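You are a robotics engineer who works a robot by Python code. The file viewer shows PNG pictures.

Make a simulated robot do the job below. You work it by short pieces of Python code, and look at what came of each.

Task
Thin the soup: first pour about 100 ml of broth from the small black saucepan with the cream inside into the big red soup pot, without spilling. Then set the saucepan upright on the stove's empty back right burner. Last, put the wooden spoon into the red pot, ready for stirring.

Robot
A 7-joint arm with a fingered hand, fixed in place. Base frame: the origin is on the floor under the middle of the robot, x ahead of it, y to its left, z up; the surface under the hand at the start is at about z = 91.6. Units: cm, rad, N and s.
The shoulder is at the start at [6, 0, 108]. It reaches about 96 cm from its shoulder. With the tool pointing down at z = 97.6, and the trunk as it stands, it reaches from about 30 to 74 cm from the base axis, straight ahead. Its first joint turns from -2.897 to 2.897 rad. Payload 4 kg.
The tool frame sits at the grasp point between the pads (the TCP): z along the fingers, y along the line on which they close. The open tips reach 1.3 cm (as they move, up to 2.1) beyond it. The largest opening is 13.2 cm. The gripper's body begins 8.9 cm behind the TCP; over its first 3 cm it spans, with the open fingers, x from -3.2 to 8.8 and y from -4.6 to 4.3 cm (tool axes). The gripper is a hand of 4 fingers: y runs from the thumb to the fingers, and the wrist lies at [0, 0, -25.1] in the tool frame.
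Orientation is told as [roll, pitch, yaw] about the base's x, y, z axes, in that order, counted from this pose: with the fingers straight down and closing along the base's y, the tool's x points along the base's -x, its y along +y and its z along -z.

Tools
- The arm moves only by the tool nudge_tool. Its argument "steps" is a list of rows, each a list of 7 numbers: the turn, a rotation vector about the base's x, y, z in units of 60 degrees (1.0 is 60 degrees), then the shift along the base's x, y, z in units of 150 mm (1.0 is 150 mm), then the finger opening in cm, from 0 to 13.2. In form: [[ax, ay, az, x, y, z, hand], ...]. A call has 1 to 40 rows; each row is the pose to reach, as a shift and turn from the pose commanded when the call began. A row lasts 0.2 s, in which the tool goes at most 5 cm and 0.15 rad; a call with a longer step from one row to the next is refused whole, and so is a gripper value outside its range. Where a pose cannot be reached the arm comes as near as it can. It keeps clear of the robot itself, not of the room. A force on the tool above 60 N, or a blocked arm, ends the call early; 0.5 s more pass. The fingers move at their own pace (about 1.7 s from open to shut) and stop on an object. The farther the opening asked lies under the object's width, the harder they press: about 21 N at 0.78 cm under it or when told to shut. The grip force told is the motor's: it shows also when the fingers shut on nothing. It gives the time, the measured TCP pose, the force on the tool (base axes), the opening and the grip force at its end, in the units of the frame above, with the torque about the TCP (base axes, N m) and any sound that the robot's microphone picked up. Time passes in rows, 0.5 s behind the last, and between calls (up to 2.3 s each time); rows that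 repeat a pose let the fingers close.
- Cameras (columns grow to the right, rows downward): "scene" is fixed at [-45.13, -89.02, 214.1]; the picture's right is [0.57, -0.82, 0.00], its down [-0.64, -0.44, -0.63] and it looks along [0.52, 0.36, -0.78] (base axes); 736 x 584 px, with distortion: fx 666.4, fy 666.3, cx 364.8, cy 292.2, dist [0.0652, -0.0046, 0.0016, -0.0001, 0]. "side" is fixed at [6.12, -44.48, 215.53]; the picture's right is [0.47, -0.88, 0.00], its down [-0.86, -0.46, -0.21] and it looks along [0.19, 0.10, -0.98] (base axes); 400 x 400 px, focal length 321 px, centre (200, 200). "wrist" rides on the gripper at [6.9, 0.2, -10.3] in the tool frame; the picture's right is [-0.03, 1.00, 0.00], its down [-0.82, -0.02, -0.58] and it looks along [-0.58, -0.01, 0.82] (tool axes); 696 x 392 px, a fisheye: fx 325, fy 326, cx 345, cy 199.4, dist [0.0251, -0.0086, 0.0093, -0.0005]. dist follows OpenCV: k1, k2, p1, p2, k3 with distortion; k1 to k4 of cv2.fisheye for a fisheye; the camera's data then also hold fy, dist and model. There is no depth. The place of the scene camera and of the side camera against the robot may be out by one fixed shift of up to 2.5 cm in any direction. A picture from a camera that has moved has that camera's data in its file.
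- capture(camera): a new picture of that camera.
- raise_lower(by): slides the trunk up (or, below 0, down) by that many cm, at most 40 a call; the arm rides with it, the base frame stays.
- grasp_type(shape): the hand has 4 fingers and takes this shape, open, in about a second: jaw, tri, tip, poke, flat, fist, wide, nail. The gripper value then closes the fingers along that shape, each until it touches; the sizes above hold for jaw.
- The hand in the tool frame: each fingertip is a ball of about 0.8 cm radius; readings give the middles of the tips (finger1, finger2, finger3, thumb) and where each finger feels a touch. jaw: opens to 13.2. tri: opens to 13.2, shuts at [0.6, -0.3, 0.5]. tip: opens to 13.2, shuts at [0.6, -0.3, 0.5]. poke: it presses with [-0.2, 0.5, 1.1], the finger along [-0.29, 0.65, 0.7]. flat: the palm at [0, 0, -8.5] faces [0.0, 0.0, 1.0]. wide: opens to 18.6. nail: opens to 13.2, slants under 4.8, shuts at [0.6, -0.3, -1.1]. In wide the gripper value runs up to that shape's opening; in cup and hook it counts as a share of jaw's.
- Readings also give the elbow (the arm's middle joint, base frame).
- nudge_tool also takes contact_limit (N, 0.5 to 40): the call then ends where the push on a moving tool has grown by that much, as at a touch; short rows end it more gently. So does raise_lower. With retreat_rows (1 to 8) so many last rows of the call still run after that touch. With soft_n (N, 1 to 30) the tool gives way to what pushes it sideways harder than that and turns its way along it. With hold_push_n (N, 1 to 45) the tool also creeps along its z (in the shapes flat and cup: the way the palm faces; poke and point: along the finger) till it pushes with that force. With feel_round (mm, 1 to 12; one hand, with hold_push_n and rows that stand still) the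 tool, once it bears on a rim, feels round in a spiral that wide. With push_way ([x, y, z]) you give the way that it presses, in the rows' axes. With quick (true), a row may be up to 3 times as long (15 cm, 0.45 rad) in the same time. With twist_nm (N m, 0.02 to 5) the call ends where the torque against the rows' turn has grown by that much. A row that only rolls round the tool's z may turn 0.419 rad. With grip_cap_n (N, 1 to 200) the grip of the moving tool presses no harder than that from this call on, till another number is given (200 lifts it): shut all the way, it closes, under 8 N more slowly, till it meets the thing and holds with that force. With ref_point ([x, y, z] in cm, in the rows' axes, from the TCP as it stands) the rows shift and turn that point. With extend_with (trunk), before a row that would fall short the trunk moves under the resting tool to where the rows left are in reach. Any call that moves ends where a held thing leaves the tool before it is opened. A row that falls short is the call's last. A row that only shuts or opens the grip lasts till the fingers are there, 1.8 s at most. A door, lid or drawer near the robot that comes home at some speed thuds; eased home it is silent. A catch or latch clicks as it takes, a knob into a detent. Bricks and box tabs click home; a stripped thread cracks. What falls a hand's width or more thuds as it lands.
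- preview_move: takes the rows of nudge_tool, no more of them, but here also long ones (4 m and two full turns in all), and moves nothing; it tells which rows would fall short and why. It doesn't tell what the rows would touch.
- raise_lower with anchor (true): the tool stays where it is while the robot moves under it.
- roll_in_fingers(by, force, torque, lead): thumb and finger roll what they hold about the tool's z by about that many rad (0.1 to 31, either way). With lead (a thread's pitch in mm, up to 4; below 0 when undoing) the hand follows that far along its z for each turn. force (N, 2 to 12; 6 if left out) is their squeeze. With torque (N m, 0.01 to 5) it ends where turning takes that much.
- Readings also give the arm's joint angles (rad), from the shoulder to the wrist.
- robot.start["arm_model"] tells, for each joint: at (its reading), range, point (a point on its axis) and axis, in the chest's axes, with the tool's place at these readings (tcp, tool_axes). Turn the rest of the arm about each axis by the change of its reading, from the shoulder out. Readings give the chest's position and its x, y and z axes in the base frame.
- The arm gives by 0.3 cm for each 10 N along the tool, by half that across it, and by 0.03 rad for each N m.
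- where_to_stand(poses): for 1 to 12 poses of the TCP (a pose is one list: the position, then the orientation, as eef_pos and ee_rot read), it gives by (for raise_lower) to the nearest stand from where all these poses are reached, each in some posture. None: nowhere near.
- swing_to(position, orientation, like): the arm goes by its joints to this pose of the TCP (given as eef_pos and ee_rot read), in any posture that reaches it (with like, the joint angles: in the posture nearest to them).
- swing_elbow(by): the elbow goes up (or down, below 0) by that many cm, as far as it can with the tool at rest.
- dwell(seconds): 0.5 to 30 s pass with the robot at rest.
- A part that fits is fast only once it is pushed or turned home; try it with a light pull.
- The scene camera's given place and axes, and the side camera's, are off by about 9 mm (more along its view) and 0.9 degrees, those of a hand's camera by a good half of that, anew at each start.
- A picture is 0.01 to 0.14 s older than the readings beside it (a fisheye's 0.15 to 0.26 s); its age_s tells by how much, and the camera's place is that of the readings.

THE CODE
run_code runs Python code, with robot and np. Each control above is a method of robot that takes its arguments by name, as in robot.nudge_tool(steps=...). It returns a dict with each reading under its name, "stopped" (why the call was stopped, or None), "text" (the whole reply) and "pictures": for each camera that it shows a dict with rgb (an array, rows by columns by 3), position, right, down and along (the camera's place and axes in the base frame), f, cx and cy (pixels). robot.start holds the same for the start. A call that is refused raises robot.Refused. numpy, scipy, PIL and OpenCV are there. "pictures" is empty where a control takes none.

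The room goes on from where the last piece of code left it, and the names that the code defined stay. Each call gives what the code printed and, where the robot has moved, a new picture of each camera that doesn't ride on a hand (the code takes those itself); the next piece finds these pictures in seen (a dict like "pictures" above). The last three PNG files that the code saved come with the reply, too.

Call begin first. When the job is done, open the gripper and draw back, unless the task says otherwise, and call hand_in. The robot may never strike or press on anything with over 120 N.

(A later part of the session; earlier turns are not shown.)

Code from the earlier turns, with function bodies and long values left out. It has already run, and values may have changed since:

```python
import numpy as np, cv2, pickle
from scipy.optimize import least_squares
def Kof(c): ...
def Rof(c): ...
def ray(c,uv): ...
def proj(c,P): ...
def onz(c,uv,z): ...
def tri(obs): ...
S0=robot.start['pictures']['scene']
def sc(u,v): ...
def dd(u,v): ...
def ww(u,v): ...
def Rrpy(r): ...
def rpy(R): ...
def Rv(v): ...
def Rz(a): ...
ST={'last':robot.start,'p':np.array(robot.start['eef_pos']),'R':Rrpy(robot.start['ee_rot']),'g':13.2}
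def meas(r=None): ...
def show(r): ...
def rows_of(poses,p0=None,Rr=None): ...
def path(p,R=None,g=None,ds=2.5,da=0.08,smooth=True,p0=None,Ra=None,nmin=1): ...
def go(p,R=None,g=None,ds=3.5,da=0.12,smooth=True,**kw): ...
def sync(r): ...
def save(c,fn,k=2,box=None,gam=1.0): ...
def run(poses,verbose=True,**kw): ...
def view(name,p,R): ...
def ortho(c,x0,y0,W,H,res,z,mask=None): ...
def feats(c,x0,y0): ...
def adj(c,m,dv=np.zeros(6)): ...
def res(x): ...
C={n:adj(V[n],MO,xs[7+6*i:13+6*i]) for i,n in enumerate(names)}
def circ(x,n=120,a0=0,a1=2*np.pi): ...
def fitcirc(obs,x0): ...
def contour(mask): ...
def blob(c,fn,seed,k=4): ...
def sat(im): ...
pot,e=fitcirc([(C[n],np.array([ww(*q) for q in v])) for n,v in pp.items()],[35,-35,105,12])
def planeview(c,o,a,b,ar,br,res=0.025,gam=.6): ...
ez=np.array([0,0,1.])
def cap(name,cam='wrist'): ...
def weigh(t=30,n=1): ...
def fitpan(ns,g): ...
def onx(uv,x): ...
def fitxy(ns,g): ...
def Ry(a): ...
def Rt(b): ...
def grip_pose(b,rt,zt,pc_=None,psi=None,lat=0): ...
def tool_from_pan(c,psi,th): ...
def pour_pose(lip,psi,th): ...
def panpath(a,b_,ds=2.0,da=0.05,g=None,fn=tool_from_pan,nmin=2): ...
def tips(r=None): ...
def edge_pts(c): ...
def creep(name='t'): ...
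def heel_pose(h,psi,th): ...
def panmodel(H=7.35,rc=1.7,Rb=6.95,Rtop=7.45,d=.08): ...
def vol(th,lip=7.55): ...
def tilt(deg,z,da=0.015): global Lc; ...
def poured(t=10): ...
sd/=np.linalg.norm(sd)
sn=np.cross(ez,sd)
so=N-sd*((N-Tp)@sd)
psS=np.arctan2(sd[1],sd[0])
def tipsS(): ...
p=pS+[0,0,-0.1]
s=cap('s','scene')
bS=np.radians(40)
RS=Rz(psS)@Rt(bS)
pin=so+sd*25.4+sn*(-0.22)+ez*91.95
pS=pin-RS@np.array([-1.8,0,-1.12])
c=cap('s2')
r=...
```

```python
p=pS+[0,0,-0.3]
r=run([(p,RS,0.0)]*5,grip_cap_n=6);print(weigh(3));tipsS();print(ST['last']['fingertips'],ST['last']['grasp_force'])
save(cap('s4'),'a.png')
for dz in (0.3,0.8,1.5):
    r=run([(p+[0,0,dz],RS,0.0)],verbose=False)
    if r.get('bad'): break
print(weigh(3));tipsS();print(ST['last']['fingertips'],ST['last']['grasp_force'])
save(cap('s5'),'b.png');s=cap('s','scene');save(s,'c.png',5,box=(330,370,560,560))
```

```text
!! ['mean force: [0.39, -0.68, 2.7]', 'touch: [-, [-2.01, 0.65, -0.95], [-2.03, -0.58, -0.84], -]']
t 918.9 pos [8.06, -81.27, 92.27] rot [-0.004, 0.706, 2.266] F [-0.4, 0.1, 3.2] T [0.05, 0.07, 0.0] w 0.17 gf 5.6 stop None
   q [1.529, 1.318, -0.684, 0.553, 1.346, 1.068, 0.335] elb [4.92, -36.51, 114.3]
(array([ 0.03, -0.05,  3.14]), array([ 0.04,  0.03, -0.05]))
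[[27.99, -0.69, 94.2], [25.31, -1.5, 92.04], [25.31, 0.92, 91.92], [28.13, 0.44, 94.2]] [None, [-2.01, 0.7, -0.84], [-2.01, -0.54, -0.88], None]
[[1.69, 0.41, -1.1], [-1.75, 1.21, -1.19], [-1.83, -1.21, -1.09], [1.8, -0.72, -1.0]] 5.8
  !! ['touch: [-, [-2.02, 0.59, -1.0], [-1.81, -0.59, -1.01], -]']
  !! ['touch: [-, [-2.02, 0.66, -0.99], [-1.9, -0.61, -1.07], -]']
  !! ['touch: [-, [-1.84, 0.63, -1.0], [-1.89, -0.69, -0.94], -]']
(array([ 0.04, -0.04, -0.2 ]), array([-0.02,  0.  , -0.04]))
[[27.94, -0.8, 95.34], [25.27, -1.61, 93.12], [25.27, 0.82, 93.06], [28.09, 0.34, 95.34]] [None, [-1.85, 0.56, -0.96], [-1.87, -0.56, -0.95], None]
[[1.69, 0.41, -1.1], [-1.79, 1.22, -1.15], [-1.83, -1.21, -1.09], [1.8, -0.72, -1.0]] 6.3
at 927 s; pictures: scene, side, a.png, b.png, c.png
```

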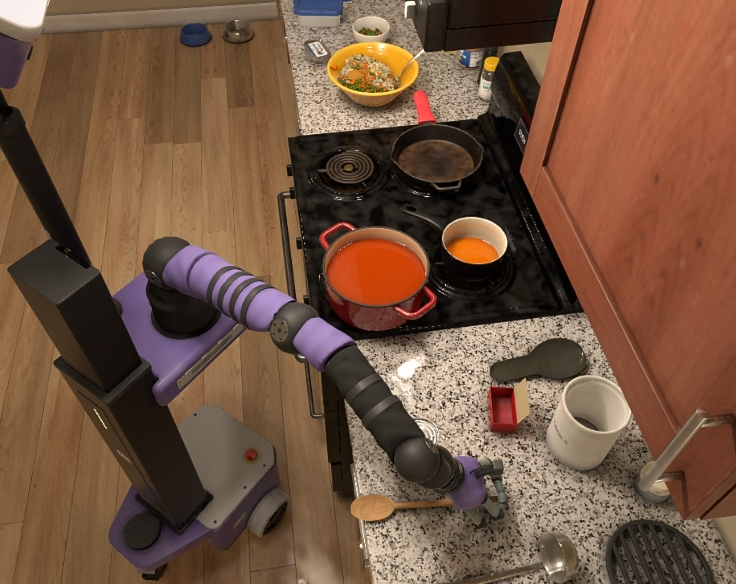

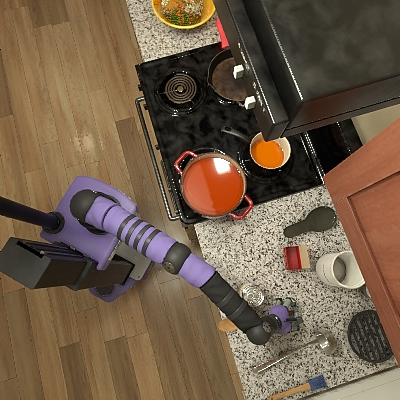

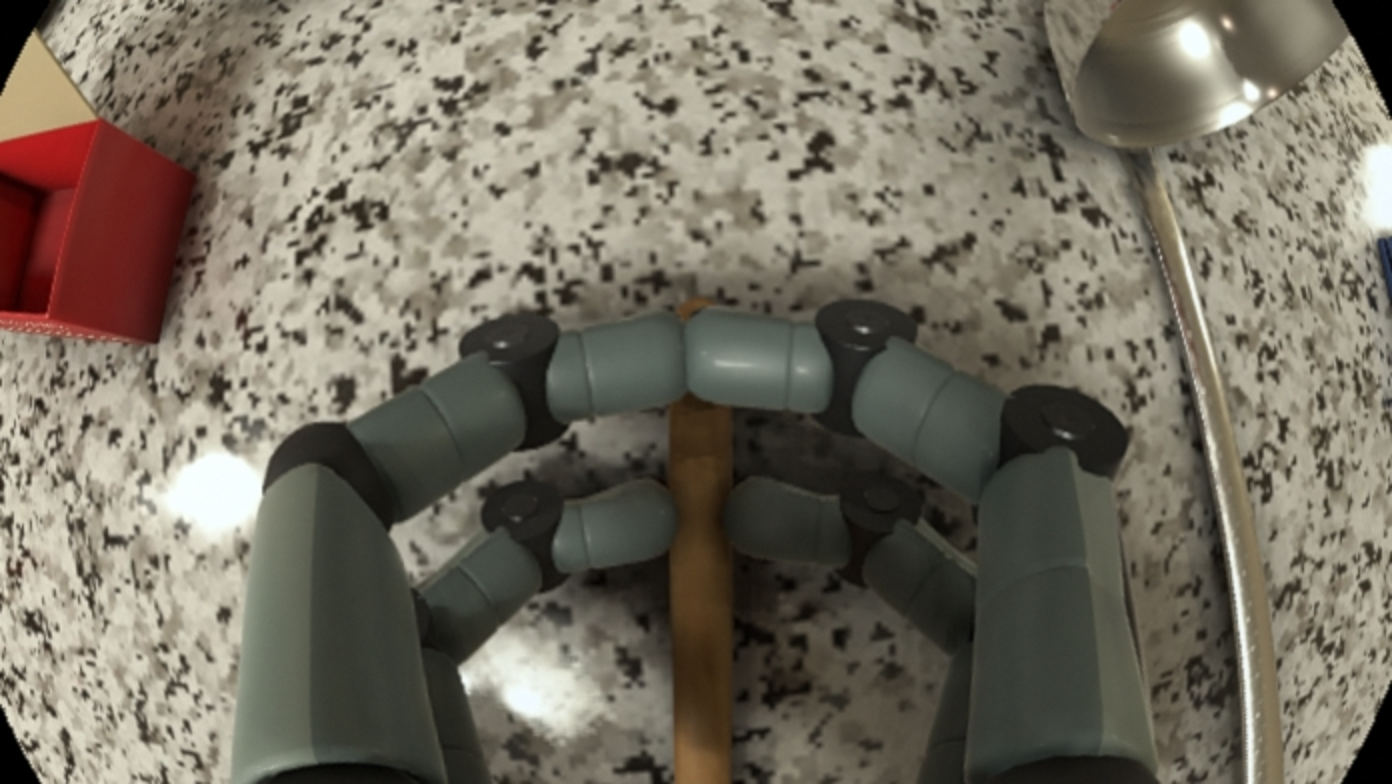

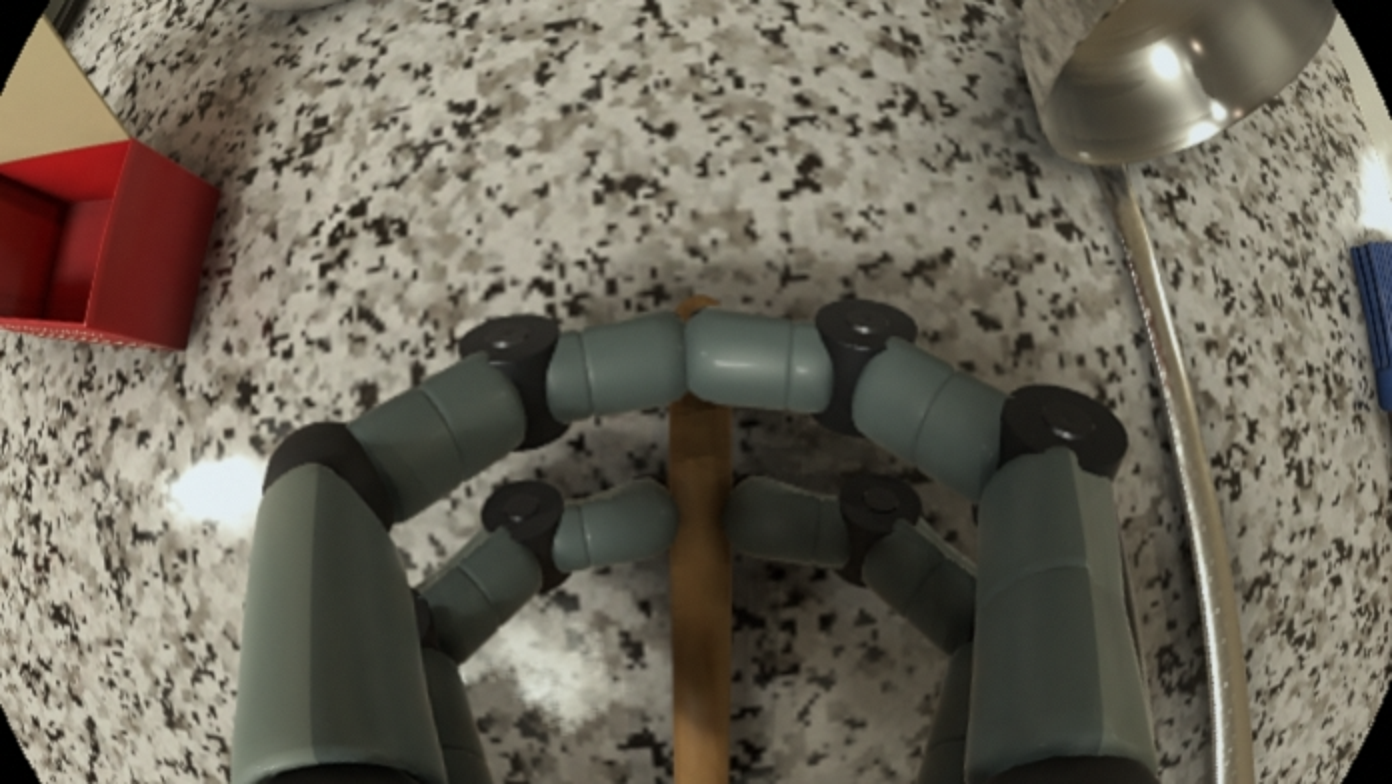

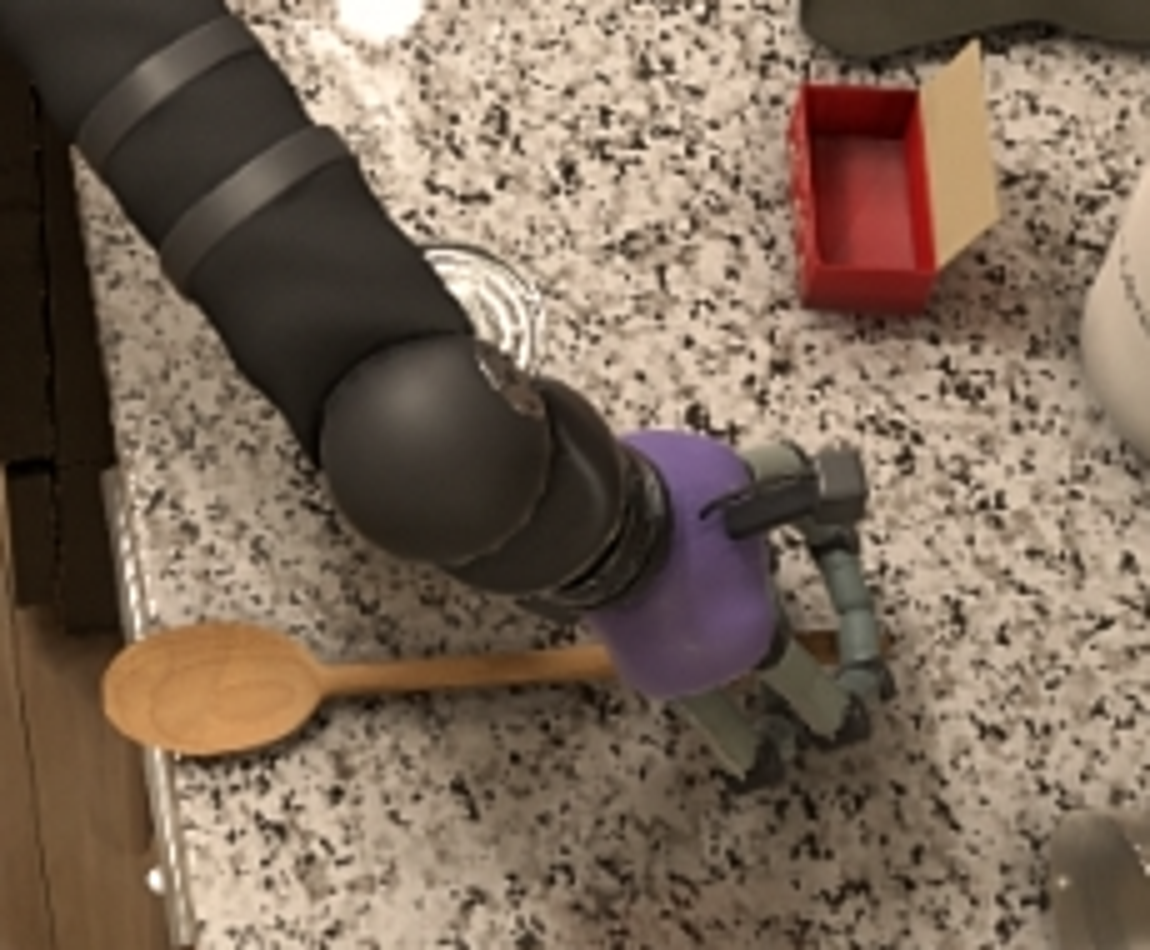

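```python
r=run([(ST['p'],RS,0.0)]*4,grip_cap_n=10);tipsS();print(r['fingertips'])
r=go(ST['p']+[0,0,2.5],RS,0.0,ds=.8);tipsS()
save(cap('s5'),'a.png')
r=robot.raise_lower(by=6);print(r['text']);sync(r)
print(weigh(3));tipsS();print(ST['last']['fingertips'],ST['last']['grasp_force'])
save(cap('s6'),'b.png');s=cap('s','scene');save(s,'c.png',5,box=(330,370,560,560))
```

```text
!! ['mean force: [0.12, -0.06, -0.16]', 'touch: [-, [-1.72, 0.61, -0.79], [-1.76, -0.65, -0.84], -]']
t 927.6 pos [7.95, -81.3, 93.41] rot [-0.007, 0.707, 2.264] F [0.1, -0.4, -0.6] T [-0.01, -0.01, 0.0] w 0.15 gf 10.0 stop None
   q [1.534, 1.306, -0.686, 0.539, 1.335, 1.084, 0.354] elb [4.78, -36.37, 114.82]
[[27.94, -0.8, 95.34], [25.26, -1.61, 93.12], [25.26, 0.82, 93.06], [28.08, 0.33, 95.34]] [None, [-1.72, 0.61, -0.79], [-1.76, -0.65, -0.84], None]
[[1.69, 0.41, -1.1], [-1.79, 1.22, -1.15], [-1.83, -1.21, -1.09], [1.8, -0.72, -1.0]]
  !! ['touch: [-, [-1.7, 0.62, -0.65], [-1.81, -0.66, -0.83], -]']
t 929.1 pos [7.93, -81.22, 96.12] rot [-0.007, 0.707, 2.262] F [-0.5, 0.3, -0.6] T [-0.01, 0.01, -0.02] w 0.18 gf 10.2 stop None
   q [1.546, 1.288, -0.695, 0.49, 1.311, 1.121, 0.41] elb [4.56, -36.27, 115.67]
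[[27.86, -0.77, 98.05], [25.19, -1.57, 95.83], [25.19, 0.86, 95.77], [28.01, 0.36, 98.05]] [None, [-1.7, 0.62, -0.65], [-1.81, -0.66, -0.83], None]
clock: 930.4
eef_pos: [7.87, -81.31, 101.9]
ee_rot: [-0.007, 0.707, 2.264]
wrist_force: [0.2, -0.3, 0.0]
ft_torque: [0.0, -0.02, 0.0]
gripper_width: 0.13
grasp_force: 9.9
shape: nail
fingertips: [[1.69, 0.41, -1.1], [-1.79, 1.22, -1.15], [-1.77, -1.04, -1.06], [1.8, -0.72, -1.0]]
touch: [-, [-2.0, 0.64, -0.53], [-1.89, -0.58, -0.55], -]
joint angles: [1.546, 1.293, -0.702, 0.485, 1.318, 1.121, 0.408]
elbow: [4.33, -36.12, 121.54]
trunk travel left (down, up): [-58.5, 0.5]
chest position: [0.12, -0.11, 114.24]
chest axes: [[1.0, -0.0001, -0.0001], [0.0001, 1.0, 0.0001], [0.0001, -0.0001, 1.0]]
t 930.4 pos [7.87, -81.31, 101.9] rot [-0.007, 0.707, 2.264] F [0.2, -0.3, 0.0] T [0.0, -0.02, 0.0] w 0.13 gf 9.9 stop None
(array([-0.1 ,  0.04, -0.22]), array([-0.01,  0.02,  0.  ]))
[[27.93, -0.75, 103.94], [25.26, -1.56, 101.72], [25.32, 0.7, 101.67], [28.08, 0.38, 103.94]] [None, [-2.06, 0.57, -0.5], [-1.93, -0.56, -0.46], None]
[[1.69, 0.41, -1.1], [-1.79, 1.22, -1.15], [-1.77, -1.04, -1.06], [1.8, -0.72, -1.0]] 10.4
at 933 s; pictures: scene, side, a.png, b.png, c.png
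```

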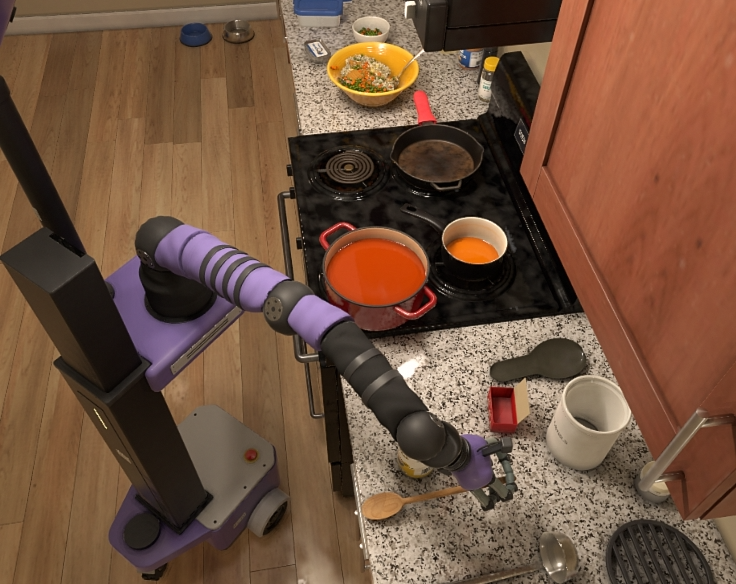

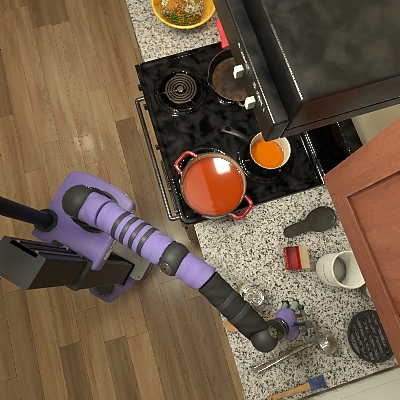

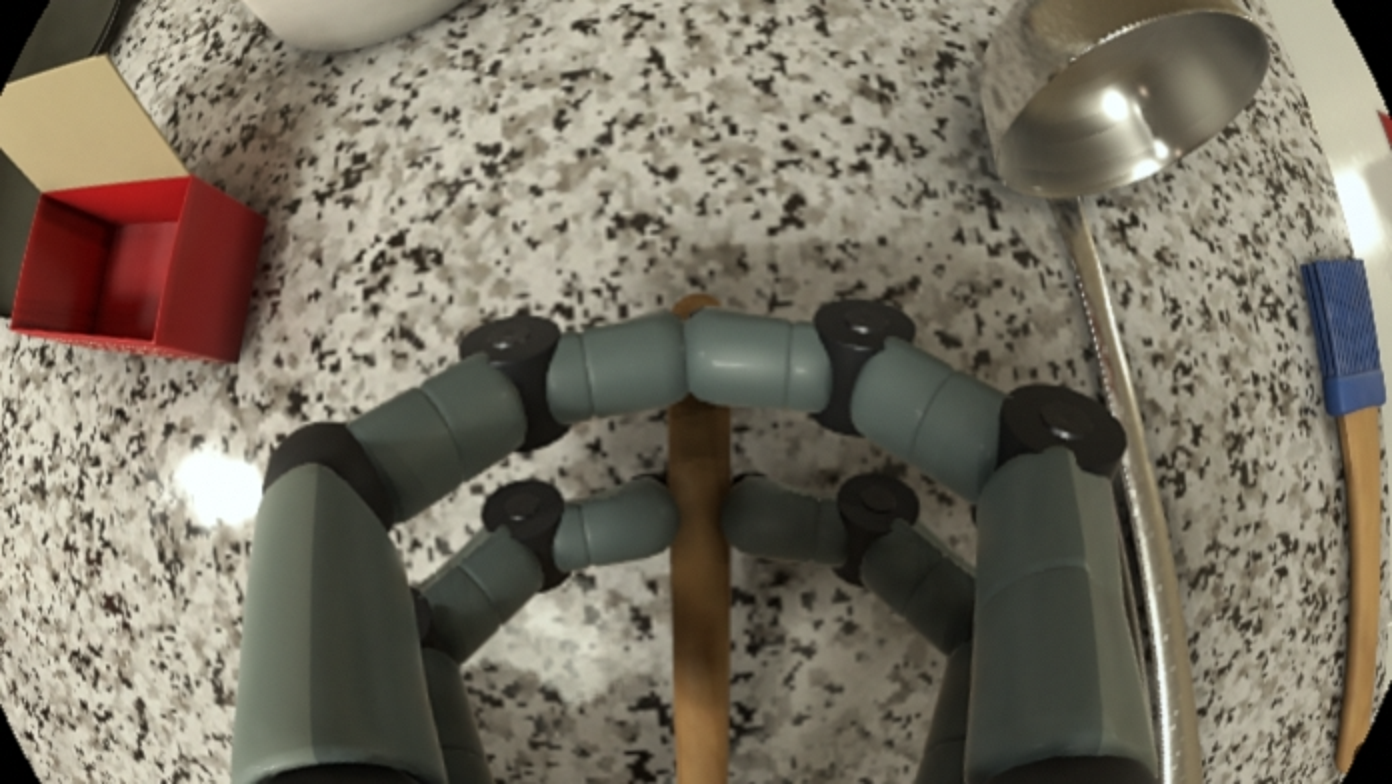

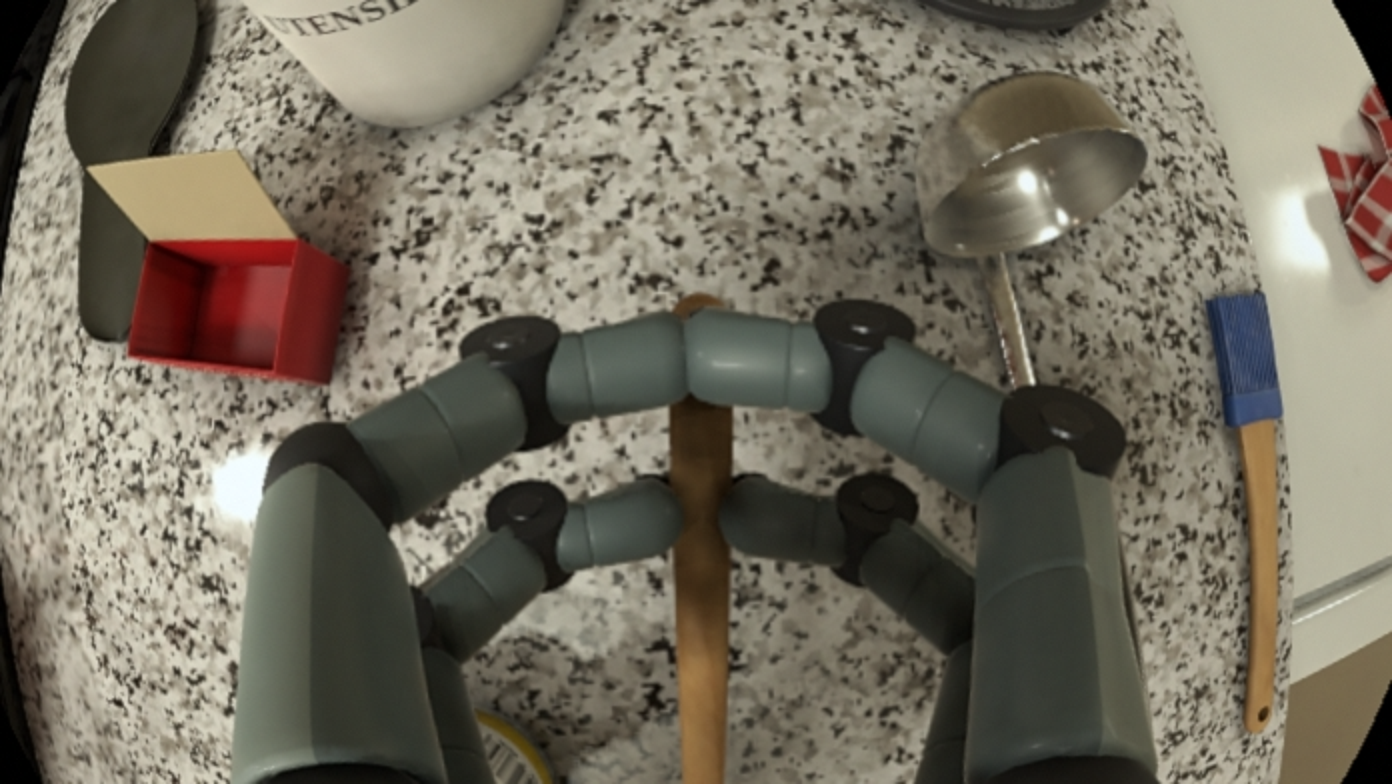

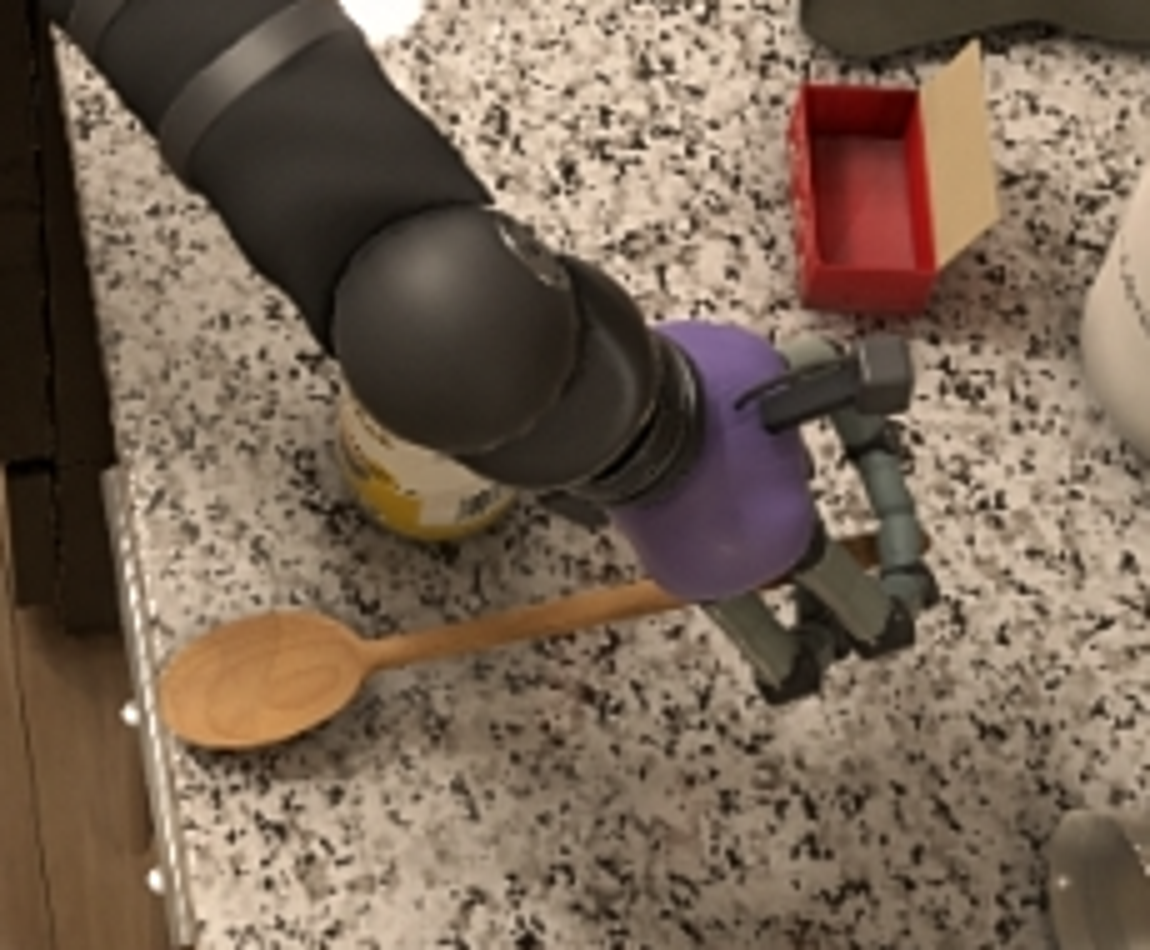

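```python
p1=ST['p'].copy()
for dz in (1.2,2.4,3.6,4.8):
    r=run([(p1+[0,0.1*dz,dz],RS,0.0)],verbose=False)
    if r.get('bad'): break
    print(dz,weigh(2));print(ST['last']['fingertips'],ST['last'].get('touch'))
save(cap('s7'),'b.png');s=cap('s','scene');save(s,'c.png',5,box=(330,370,560,560))
for i in range(2):
    print(weigh(10));print(ST['last']['fingertips'],ST['last'].get('touch'))
save(cap('s8'),'a.png')
```

```text
!! ['touch: [-, [-2.04, 0.63, -0.48], [-1.93, -0.61, -0.39], -]']
1.2 (array([-0.08, -0.07, -0.23]), array([ 0.  , -0.05,  0.  ]))
[[1.69, 0.41, -1.1], [-1.85, 1.12, -1.19], [-1.77, -1.04, -1.06], [1.8, -0.72, -1.0]] [None, [-2.0, 0.6, -0.54], [-1.99, -0.54, -0.33], None]
  !! ['touch: [-, [-2.08, 0.65, -0.55], [-1.97, -0.62, -0.44], -]']
2.4 (array([ 0.15, -0.13, -0.51]), array([-0.03, -0.07,  0.  ]))
[[1.69, 0.41, -1.1], [-1.85, 1.12, -1.19], [-1.77, -1.04, -1.06], [1.8, -0.72, -1.0]] [None, [-2.06, 0.61, -0.55], [-2.08, -0.61, -0.43], None]
  !! ['touch: [-, [-2.14, 0.65, -0.51], [-1.97, -0.61, -0.44], -]']
3.6 (array([ 0.06,  0.03, -0.45]), array([-0.02, -0.07,  0.05]))
[[1.69, 0.41, -1.1], [-1.85, 1.12, -1.19], [-1.77, -1.04, -1.06], [1.8, -0.72, -1.0]] [None, [-2.1, 0.58, -0.47], [-1.98, -0.67, -0.36], None]
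  !! ['touch: [-, [-2.11, 0.64, -0.48], [-2.03, -0.63, -0.46], -]']
4.8 (array([-0.13, -0.16, -0.24]), array([-0.05, -0.06,  0.02]))
[[1.69, 0.41, -1.1], [-1.85, 1.12, -1.19], [-1.77, -1.04, -1.06], [1.8, -0.72, -1.0]] [None, [-2.09, 0.66, -0.51], [-2.0, -0.56, -0.38], None]
(array([ 0.02, -0.03, -0.44]), array([-0.07, -0.06, -0.03]))
[[1.69, 0.41, -1.1], [-1.85, 1.12, -1.19], [-1.77, -1.04, -1.06], [1.8, -0.72, -1.0]] [None, [-2.1, 0.57, -0.44], [-2.01, -0.61, -0.33], None]
(array([ 0.  , -0.05, -0.38]), array([-0.03, -0.06,  0.02]))
[[1.69, 0.41, -1.1], [-1.85, 1.12, -1.19], [-1.77, -1.04, -1.06], [1.8, -0.72, -1.0]] [None, [-2.09, 0.63, -0.49], [-1.92, -0.61, -0.41], None]
at 965 s; pictures: scene, side, b.png, c.png, a.png
```

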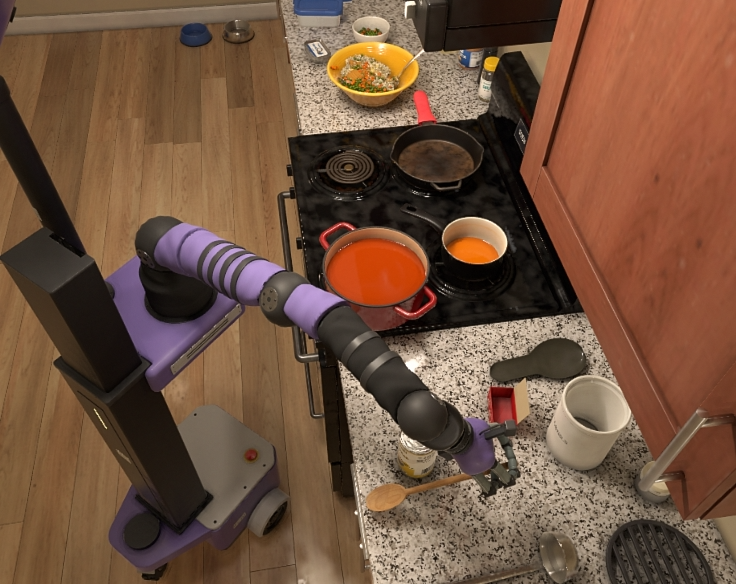

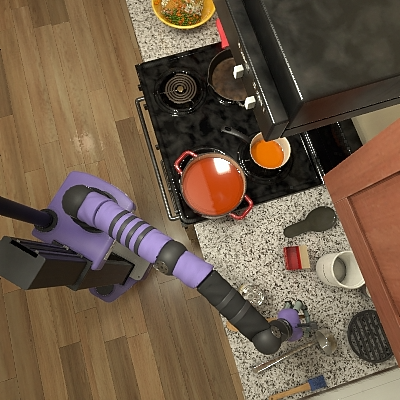

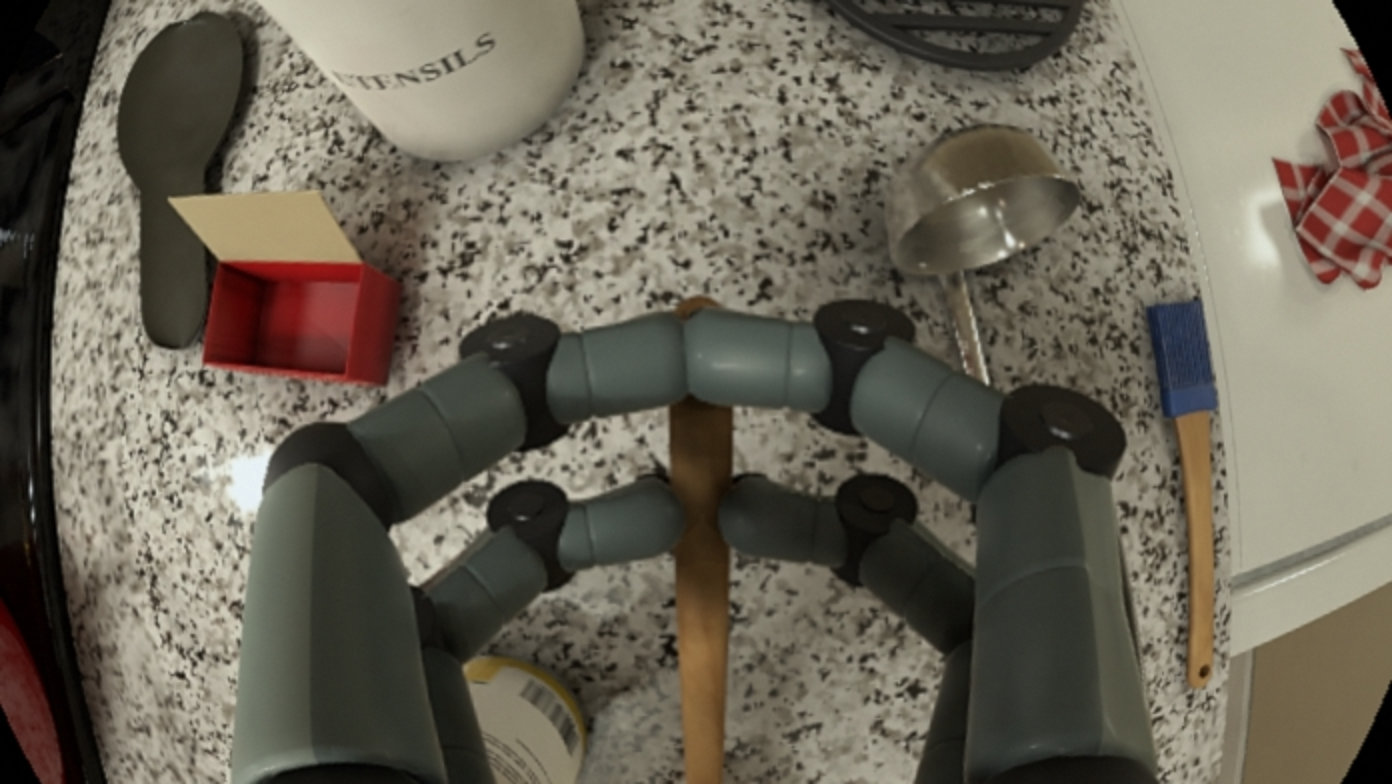

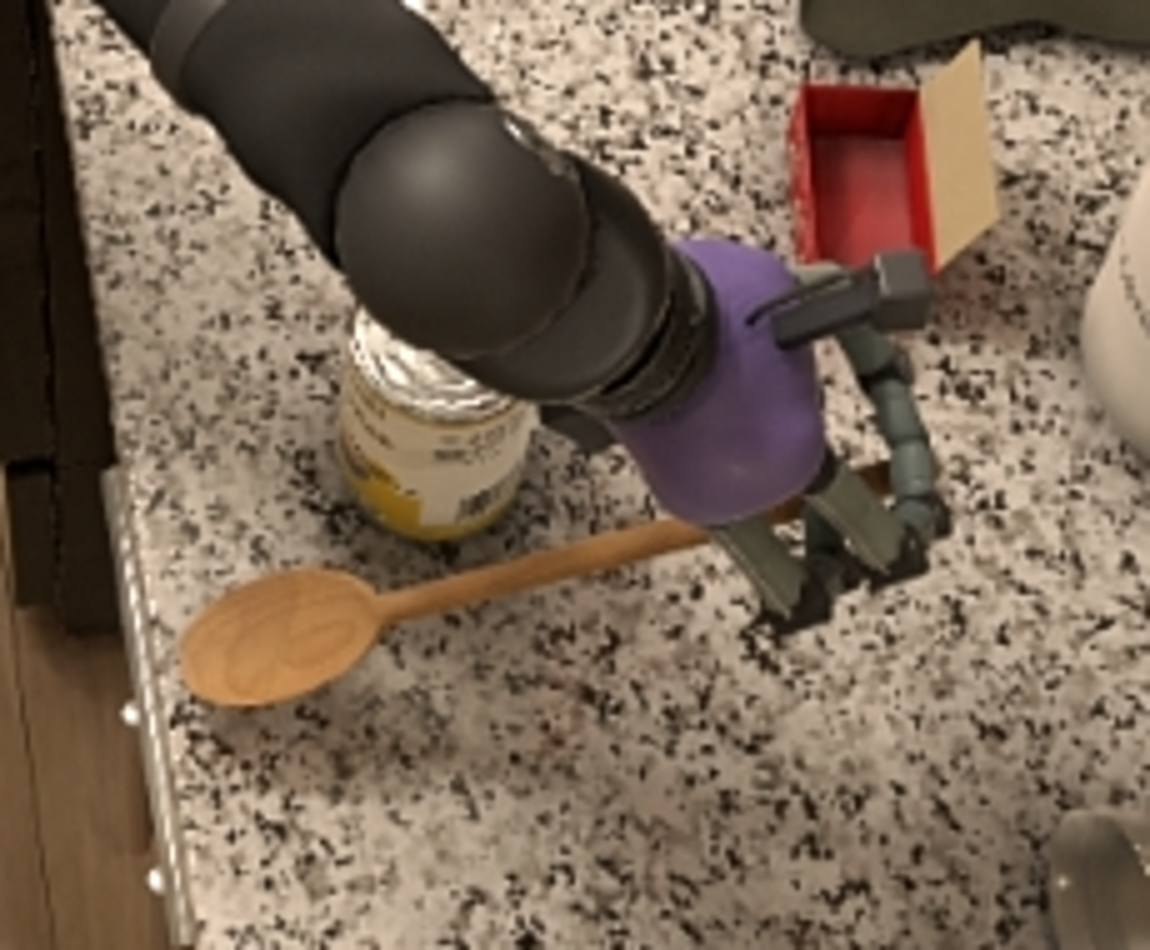

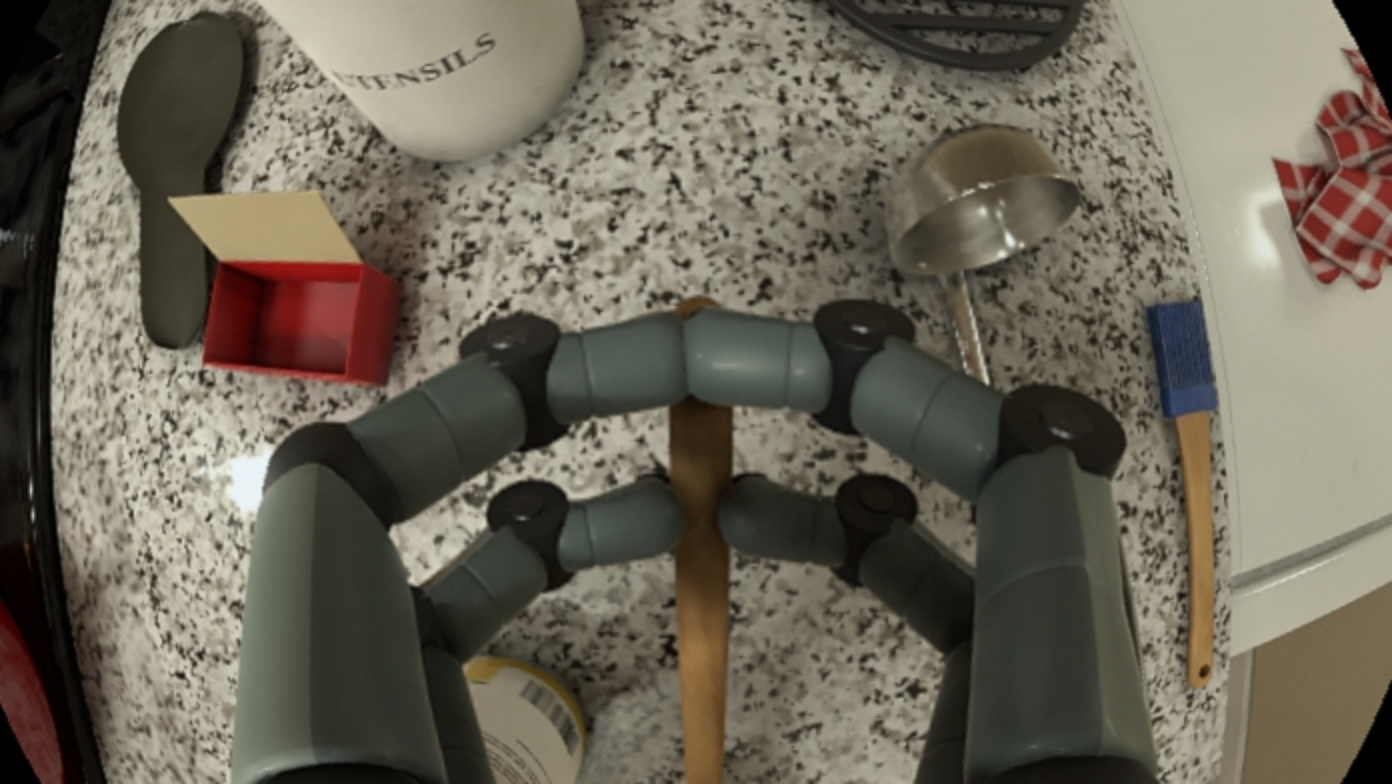

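```python
P3=np.array([[57.56,-46.84,93.45],[-9.12,-59.91,91.96],[9.54,-82.8,91.8],[6.4,-64.64,101.75],[34.43,-34.57,104.55],[70.79,.6,100.98],[51.39,6.8,100.25]])
P2=np.array([sc(881,720),(350.6,506),(507.3,501.3),(418.8,436.3),sc(505,746),sc(396,231),sc(143,350)])
sol=least_squares(lambda m:np.r_[(proj(adj(S0,m),P3)-P2).ravel(),m/np.array([2,2,2,.02,.02,.02])*.5],np.zeros(6));MS=sol.x;print(MS,sol.fun[:14])
SC=adj(S0,MS)
p,R=meas();pinT=np.array([-1.9,0,-0.5])
def spoon_tip(uv):
    p,R=meas();d=ray(SC,uv)[0];o_=SC['position'];n=R[:,1]
    q=o_+d*((p-o_)@n)/(d@n);return q,R.T@(q-p)
q,tipT=spoon_tip((330+(181+.5)/5-.5,370+(662+.5)/5-.5));print(q,tipT,np.linalg.norm(tipT-pinT))
q2,nT=spoon_tip((330+(383+.5)/5-.5,370+(607+.5)/5-.5));print(q2,nT,np.linalg.norm(nT-pinT))
v=R@(pinT-tipT);print('slope',np.degrees(np.arcsin(v[2]/np.linalg.norm(v))));v=R@(pinT-nT);print('slope',np.degrees(np.arcsin(v[2]/np.linalg.norm(v))))
hp={'L':tri([(C['w7'],ww(668,135)),(C['w8'],ww(957,150)),(C['w0'],ww(578,90))]),'R':tri([(C['w0'],ww(155,70)),(C['w9'],ww(1125,180))])};print(hp)
```

```text
[ 0.407  0.923 -2.954  0.006 -0.017 -0.022] [ 0.537  0.501  0.016  1.719 -1.428 -0.903  0.926 -0.374  0.172 -1.184 -0.184 -0.417  0.083  0.655]
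[ -7.393 -62.196  94.525] [-26.516  -0.     -5.959] 25.214453183277556
[ -2.713 -67.869  98.498] [-18.32    0.     -4.317] 16.85750628465709
slope 27.202118864755924
slope 26.61889502508129
{'L': (array([ 38.797, -19.34 , 103.425]), [1.75, 0.47, 1.31]), 'R': (array([ 31.015, -49.664, 103.265]), [0.15, 0.15])}
at 965 s; pictures: none, as the robot has not moved
```

```python
p2=ST['p'].copy()
psF=-0.95;RF=Rz(psF)@Rt(np.radians(42));dF=Rz(psF)@[1,0,0]
def tool_for_tip(t,R): return np.array(t)-R@tipT
tipF=np.r_[pot[:2],0]-dF*8.3
pA=tool_for_tip(tipF+[0,0,108],RF);print(pA,pA+RF@pinT)
seq=[(p2+[0,2,6],RS),(p2+[0.5,6,14],RS),(pA,RF),(tool_for_tip(tipF+[0,0,94],RF),RF)]
print(robot.preview_move(steps=rows_of([(a,B,0) for a,B in seq]))['text'])
ok=True
for (a,B),ds in zip(seq[:3],(1.0,1.0,1.5)):
    r=go(a,B,0.0,ds=ds,da=.03)
    if r.get('bad'): break
print(weigh(2),ST['last'].get('touch'))
save(cap('s9'),'a.png');s=cap('s','scene');save(s,'b.png',5,box=(290,130,520,350));s=cap('d','side');save(s,'c.png',8,box=(160,120,290,250))
```

```text
[ 43.389 -47.091 121.314] [ 42.373 -45.67  120.415]
every row is in reach
fingertips at the last pose, as now bent (base frame): [[43.6, -47.8, 109.5], [41.4, -46.1, 107.1], [43.2, -44.8, 107.1], [44.5, -47.2, 109.5]]
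  !! ['touch: [-, [-2.11, 0.59, -0.5], [-2.03, -0.61, -0.4], -]']
t 966.9 pos [7.96, -78.99, 112.82] rot [0.006, 0.693, 2.262] F [0.1, 0.5, -0.4] T [-0.02, -0.03, 0.0] w 0.12 gf 9.6 stop None
   q [1.511, 1.101, -0.724, 0.565, 1.232, 1.23, 0.478] elb [5.58, -34.47, 128.38]
  !! ['touch: [-, [-2.1, 0.55, -0.52], [-1.91, -0.6, -0.35], -]']
t 970.3 pos [8.46, -74.82, 120.86] rot [0.006, 0.693, 2.262] F [-0.2, 0.2, -0.1] T [-0.09, -0.01, 0.02] w 0.12 gf 10.0 stop None
   q [1.442, 0.909, -0.742, 0.731, 1.168, 1.29, 0.473] elb [7.43, -30.88, 134.9]
  !! ['touch: [-, [-2.04, 0.64, -0.37], [-2.12, -0.65, -0.49], -]']
  !! ['touch: [-, [-2.11, 0.56, -0.39], [-2.05, -0.58, -0.44], -]']
t 980.2 pos [43.64, -47.16, 121.41] rot [0.01, 0.733, 2.192] F [-0.5, 0.9, 0.1] T [-0.04, -0.02, -0.01] w 0.12 gf 9.3 stop None
   q [0.002, 0.389, -1.124, 1.749, 0.702, 0.548, 1.082] elb [21.33, -3.68, 147.68]
(array([-0.12,  0.12, -0.43]), array([-0.06, -0.07, -0.01])) [None, [-2.09, 0.62, -0.44], [-2.03, -0.54, -0.42], None]
at 982 s; pictures: scene, side, a.png, b.png, c.png
```

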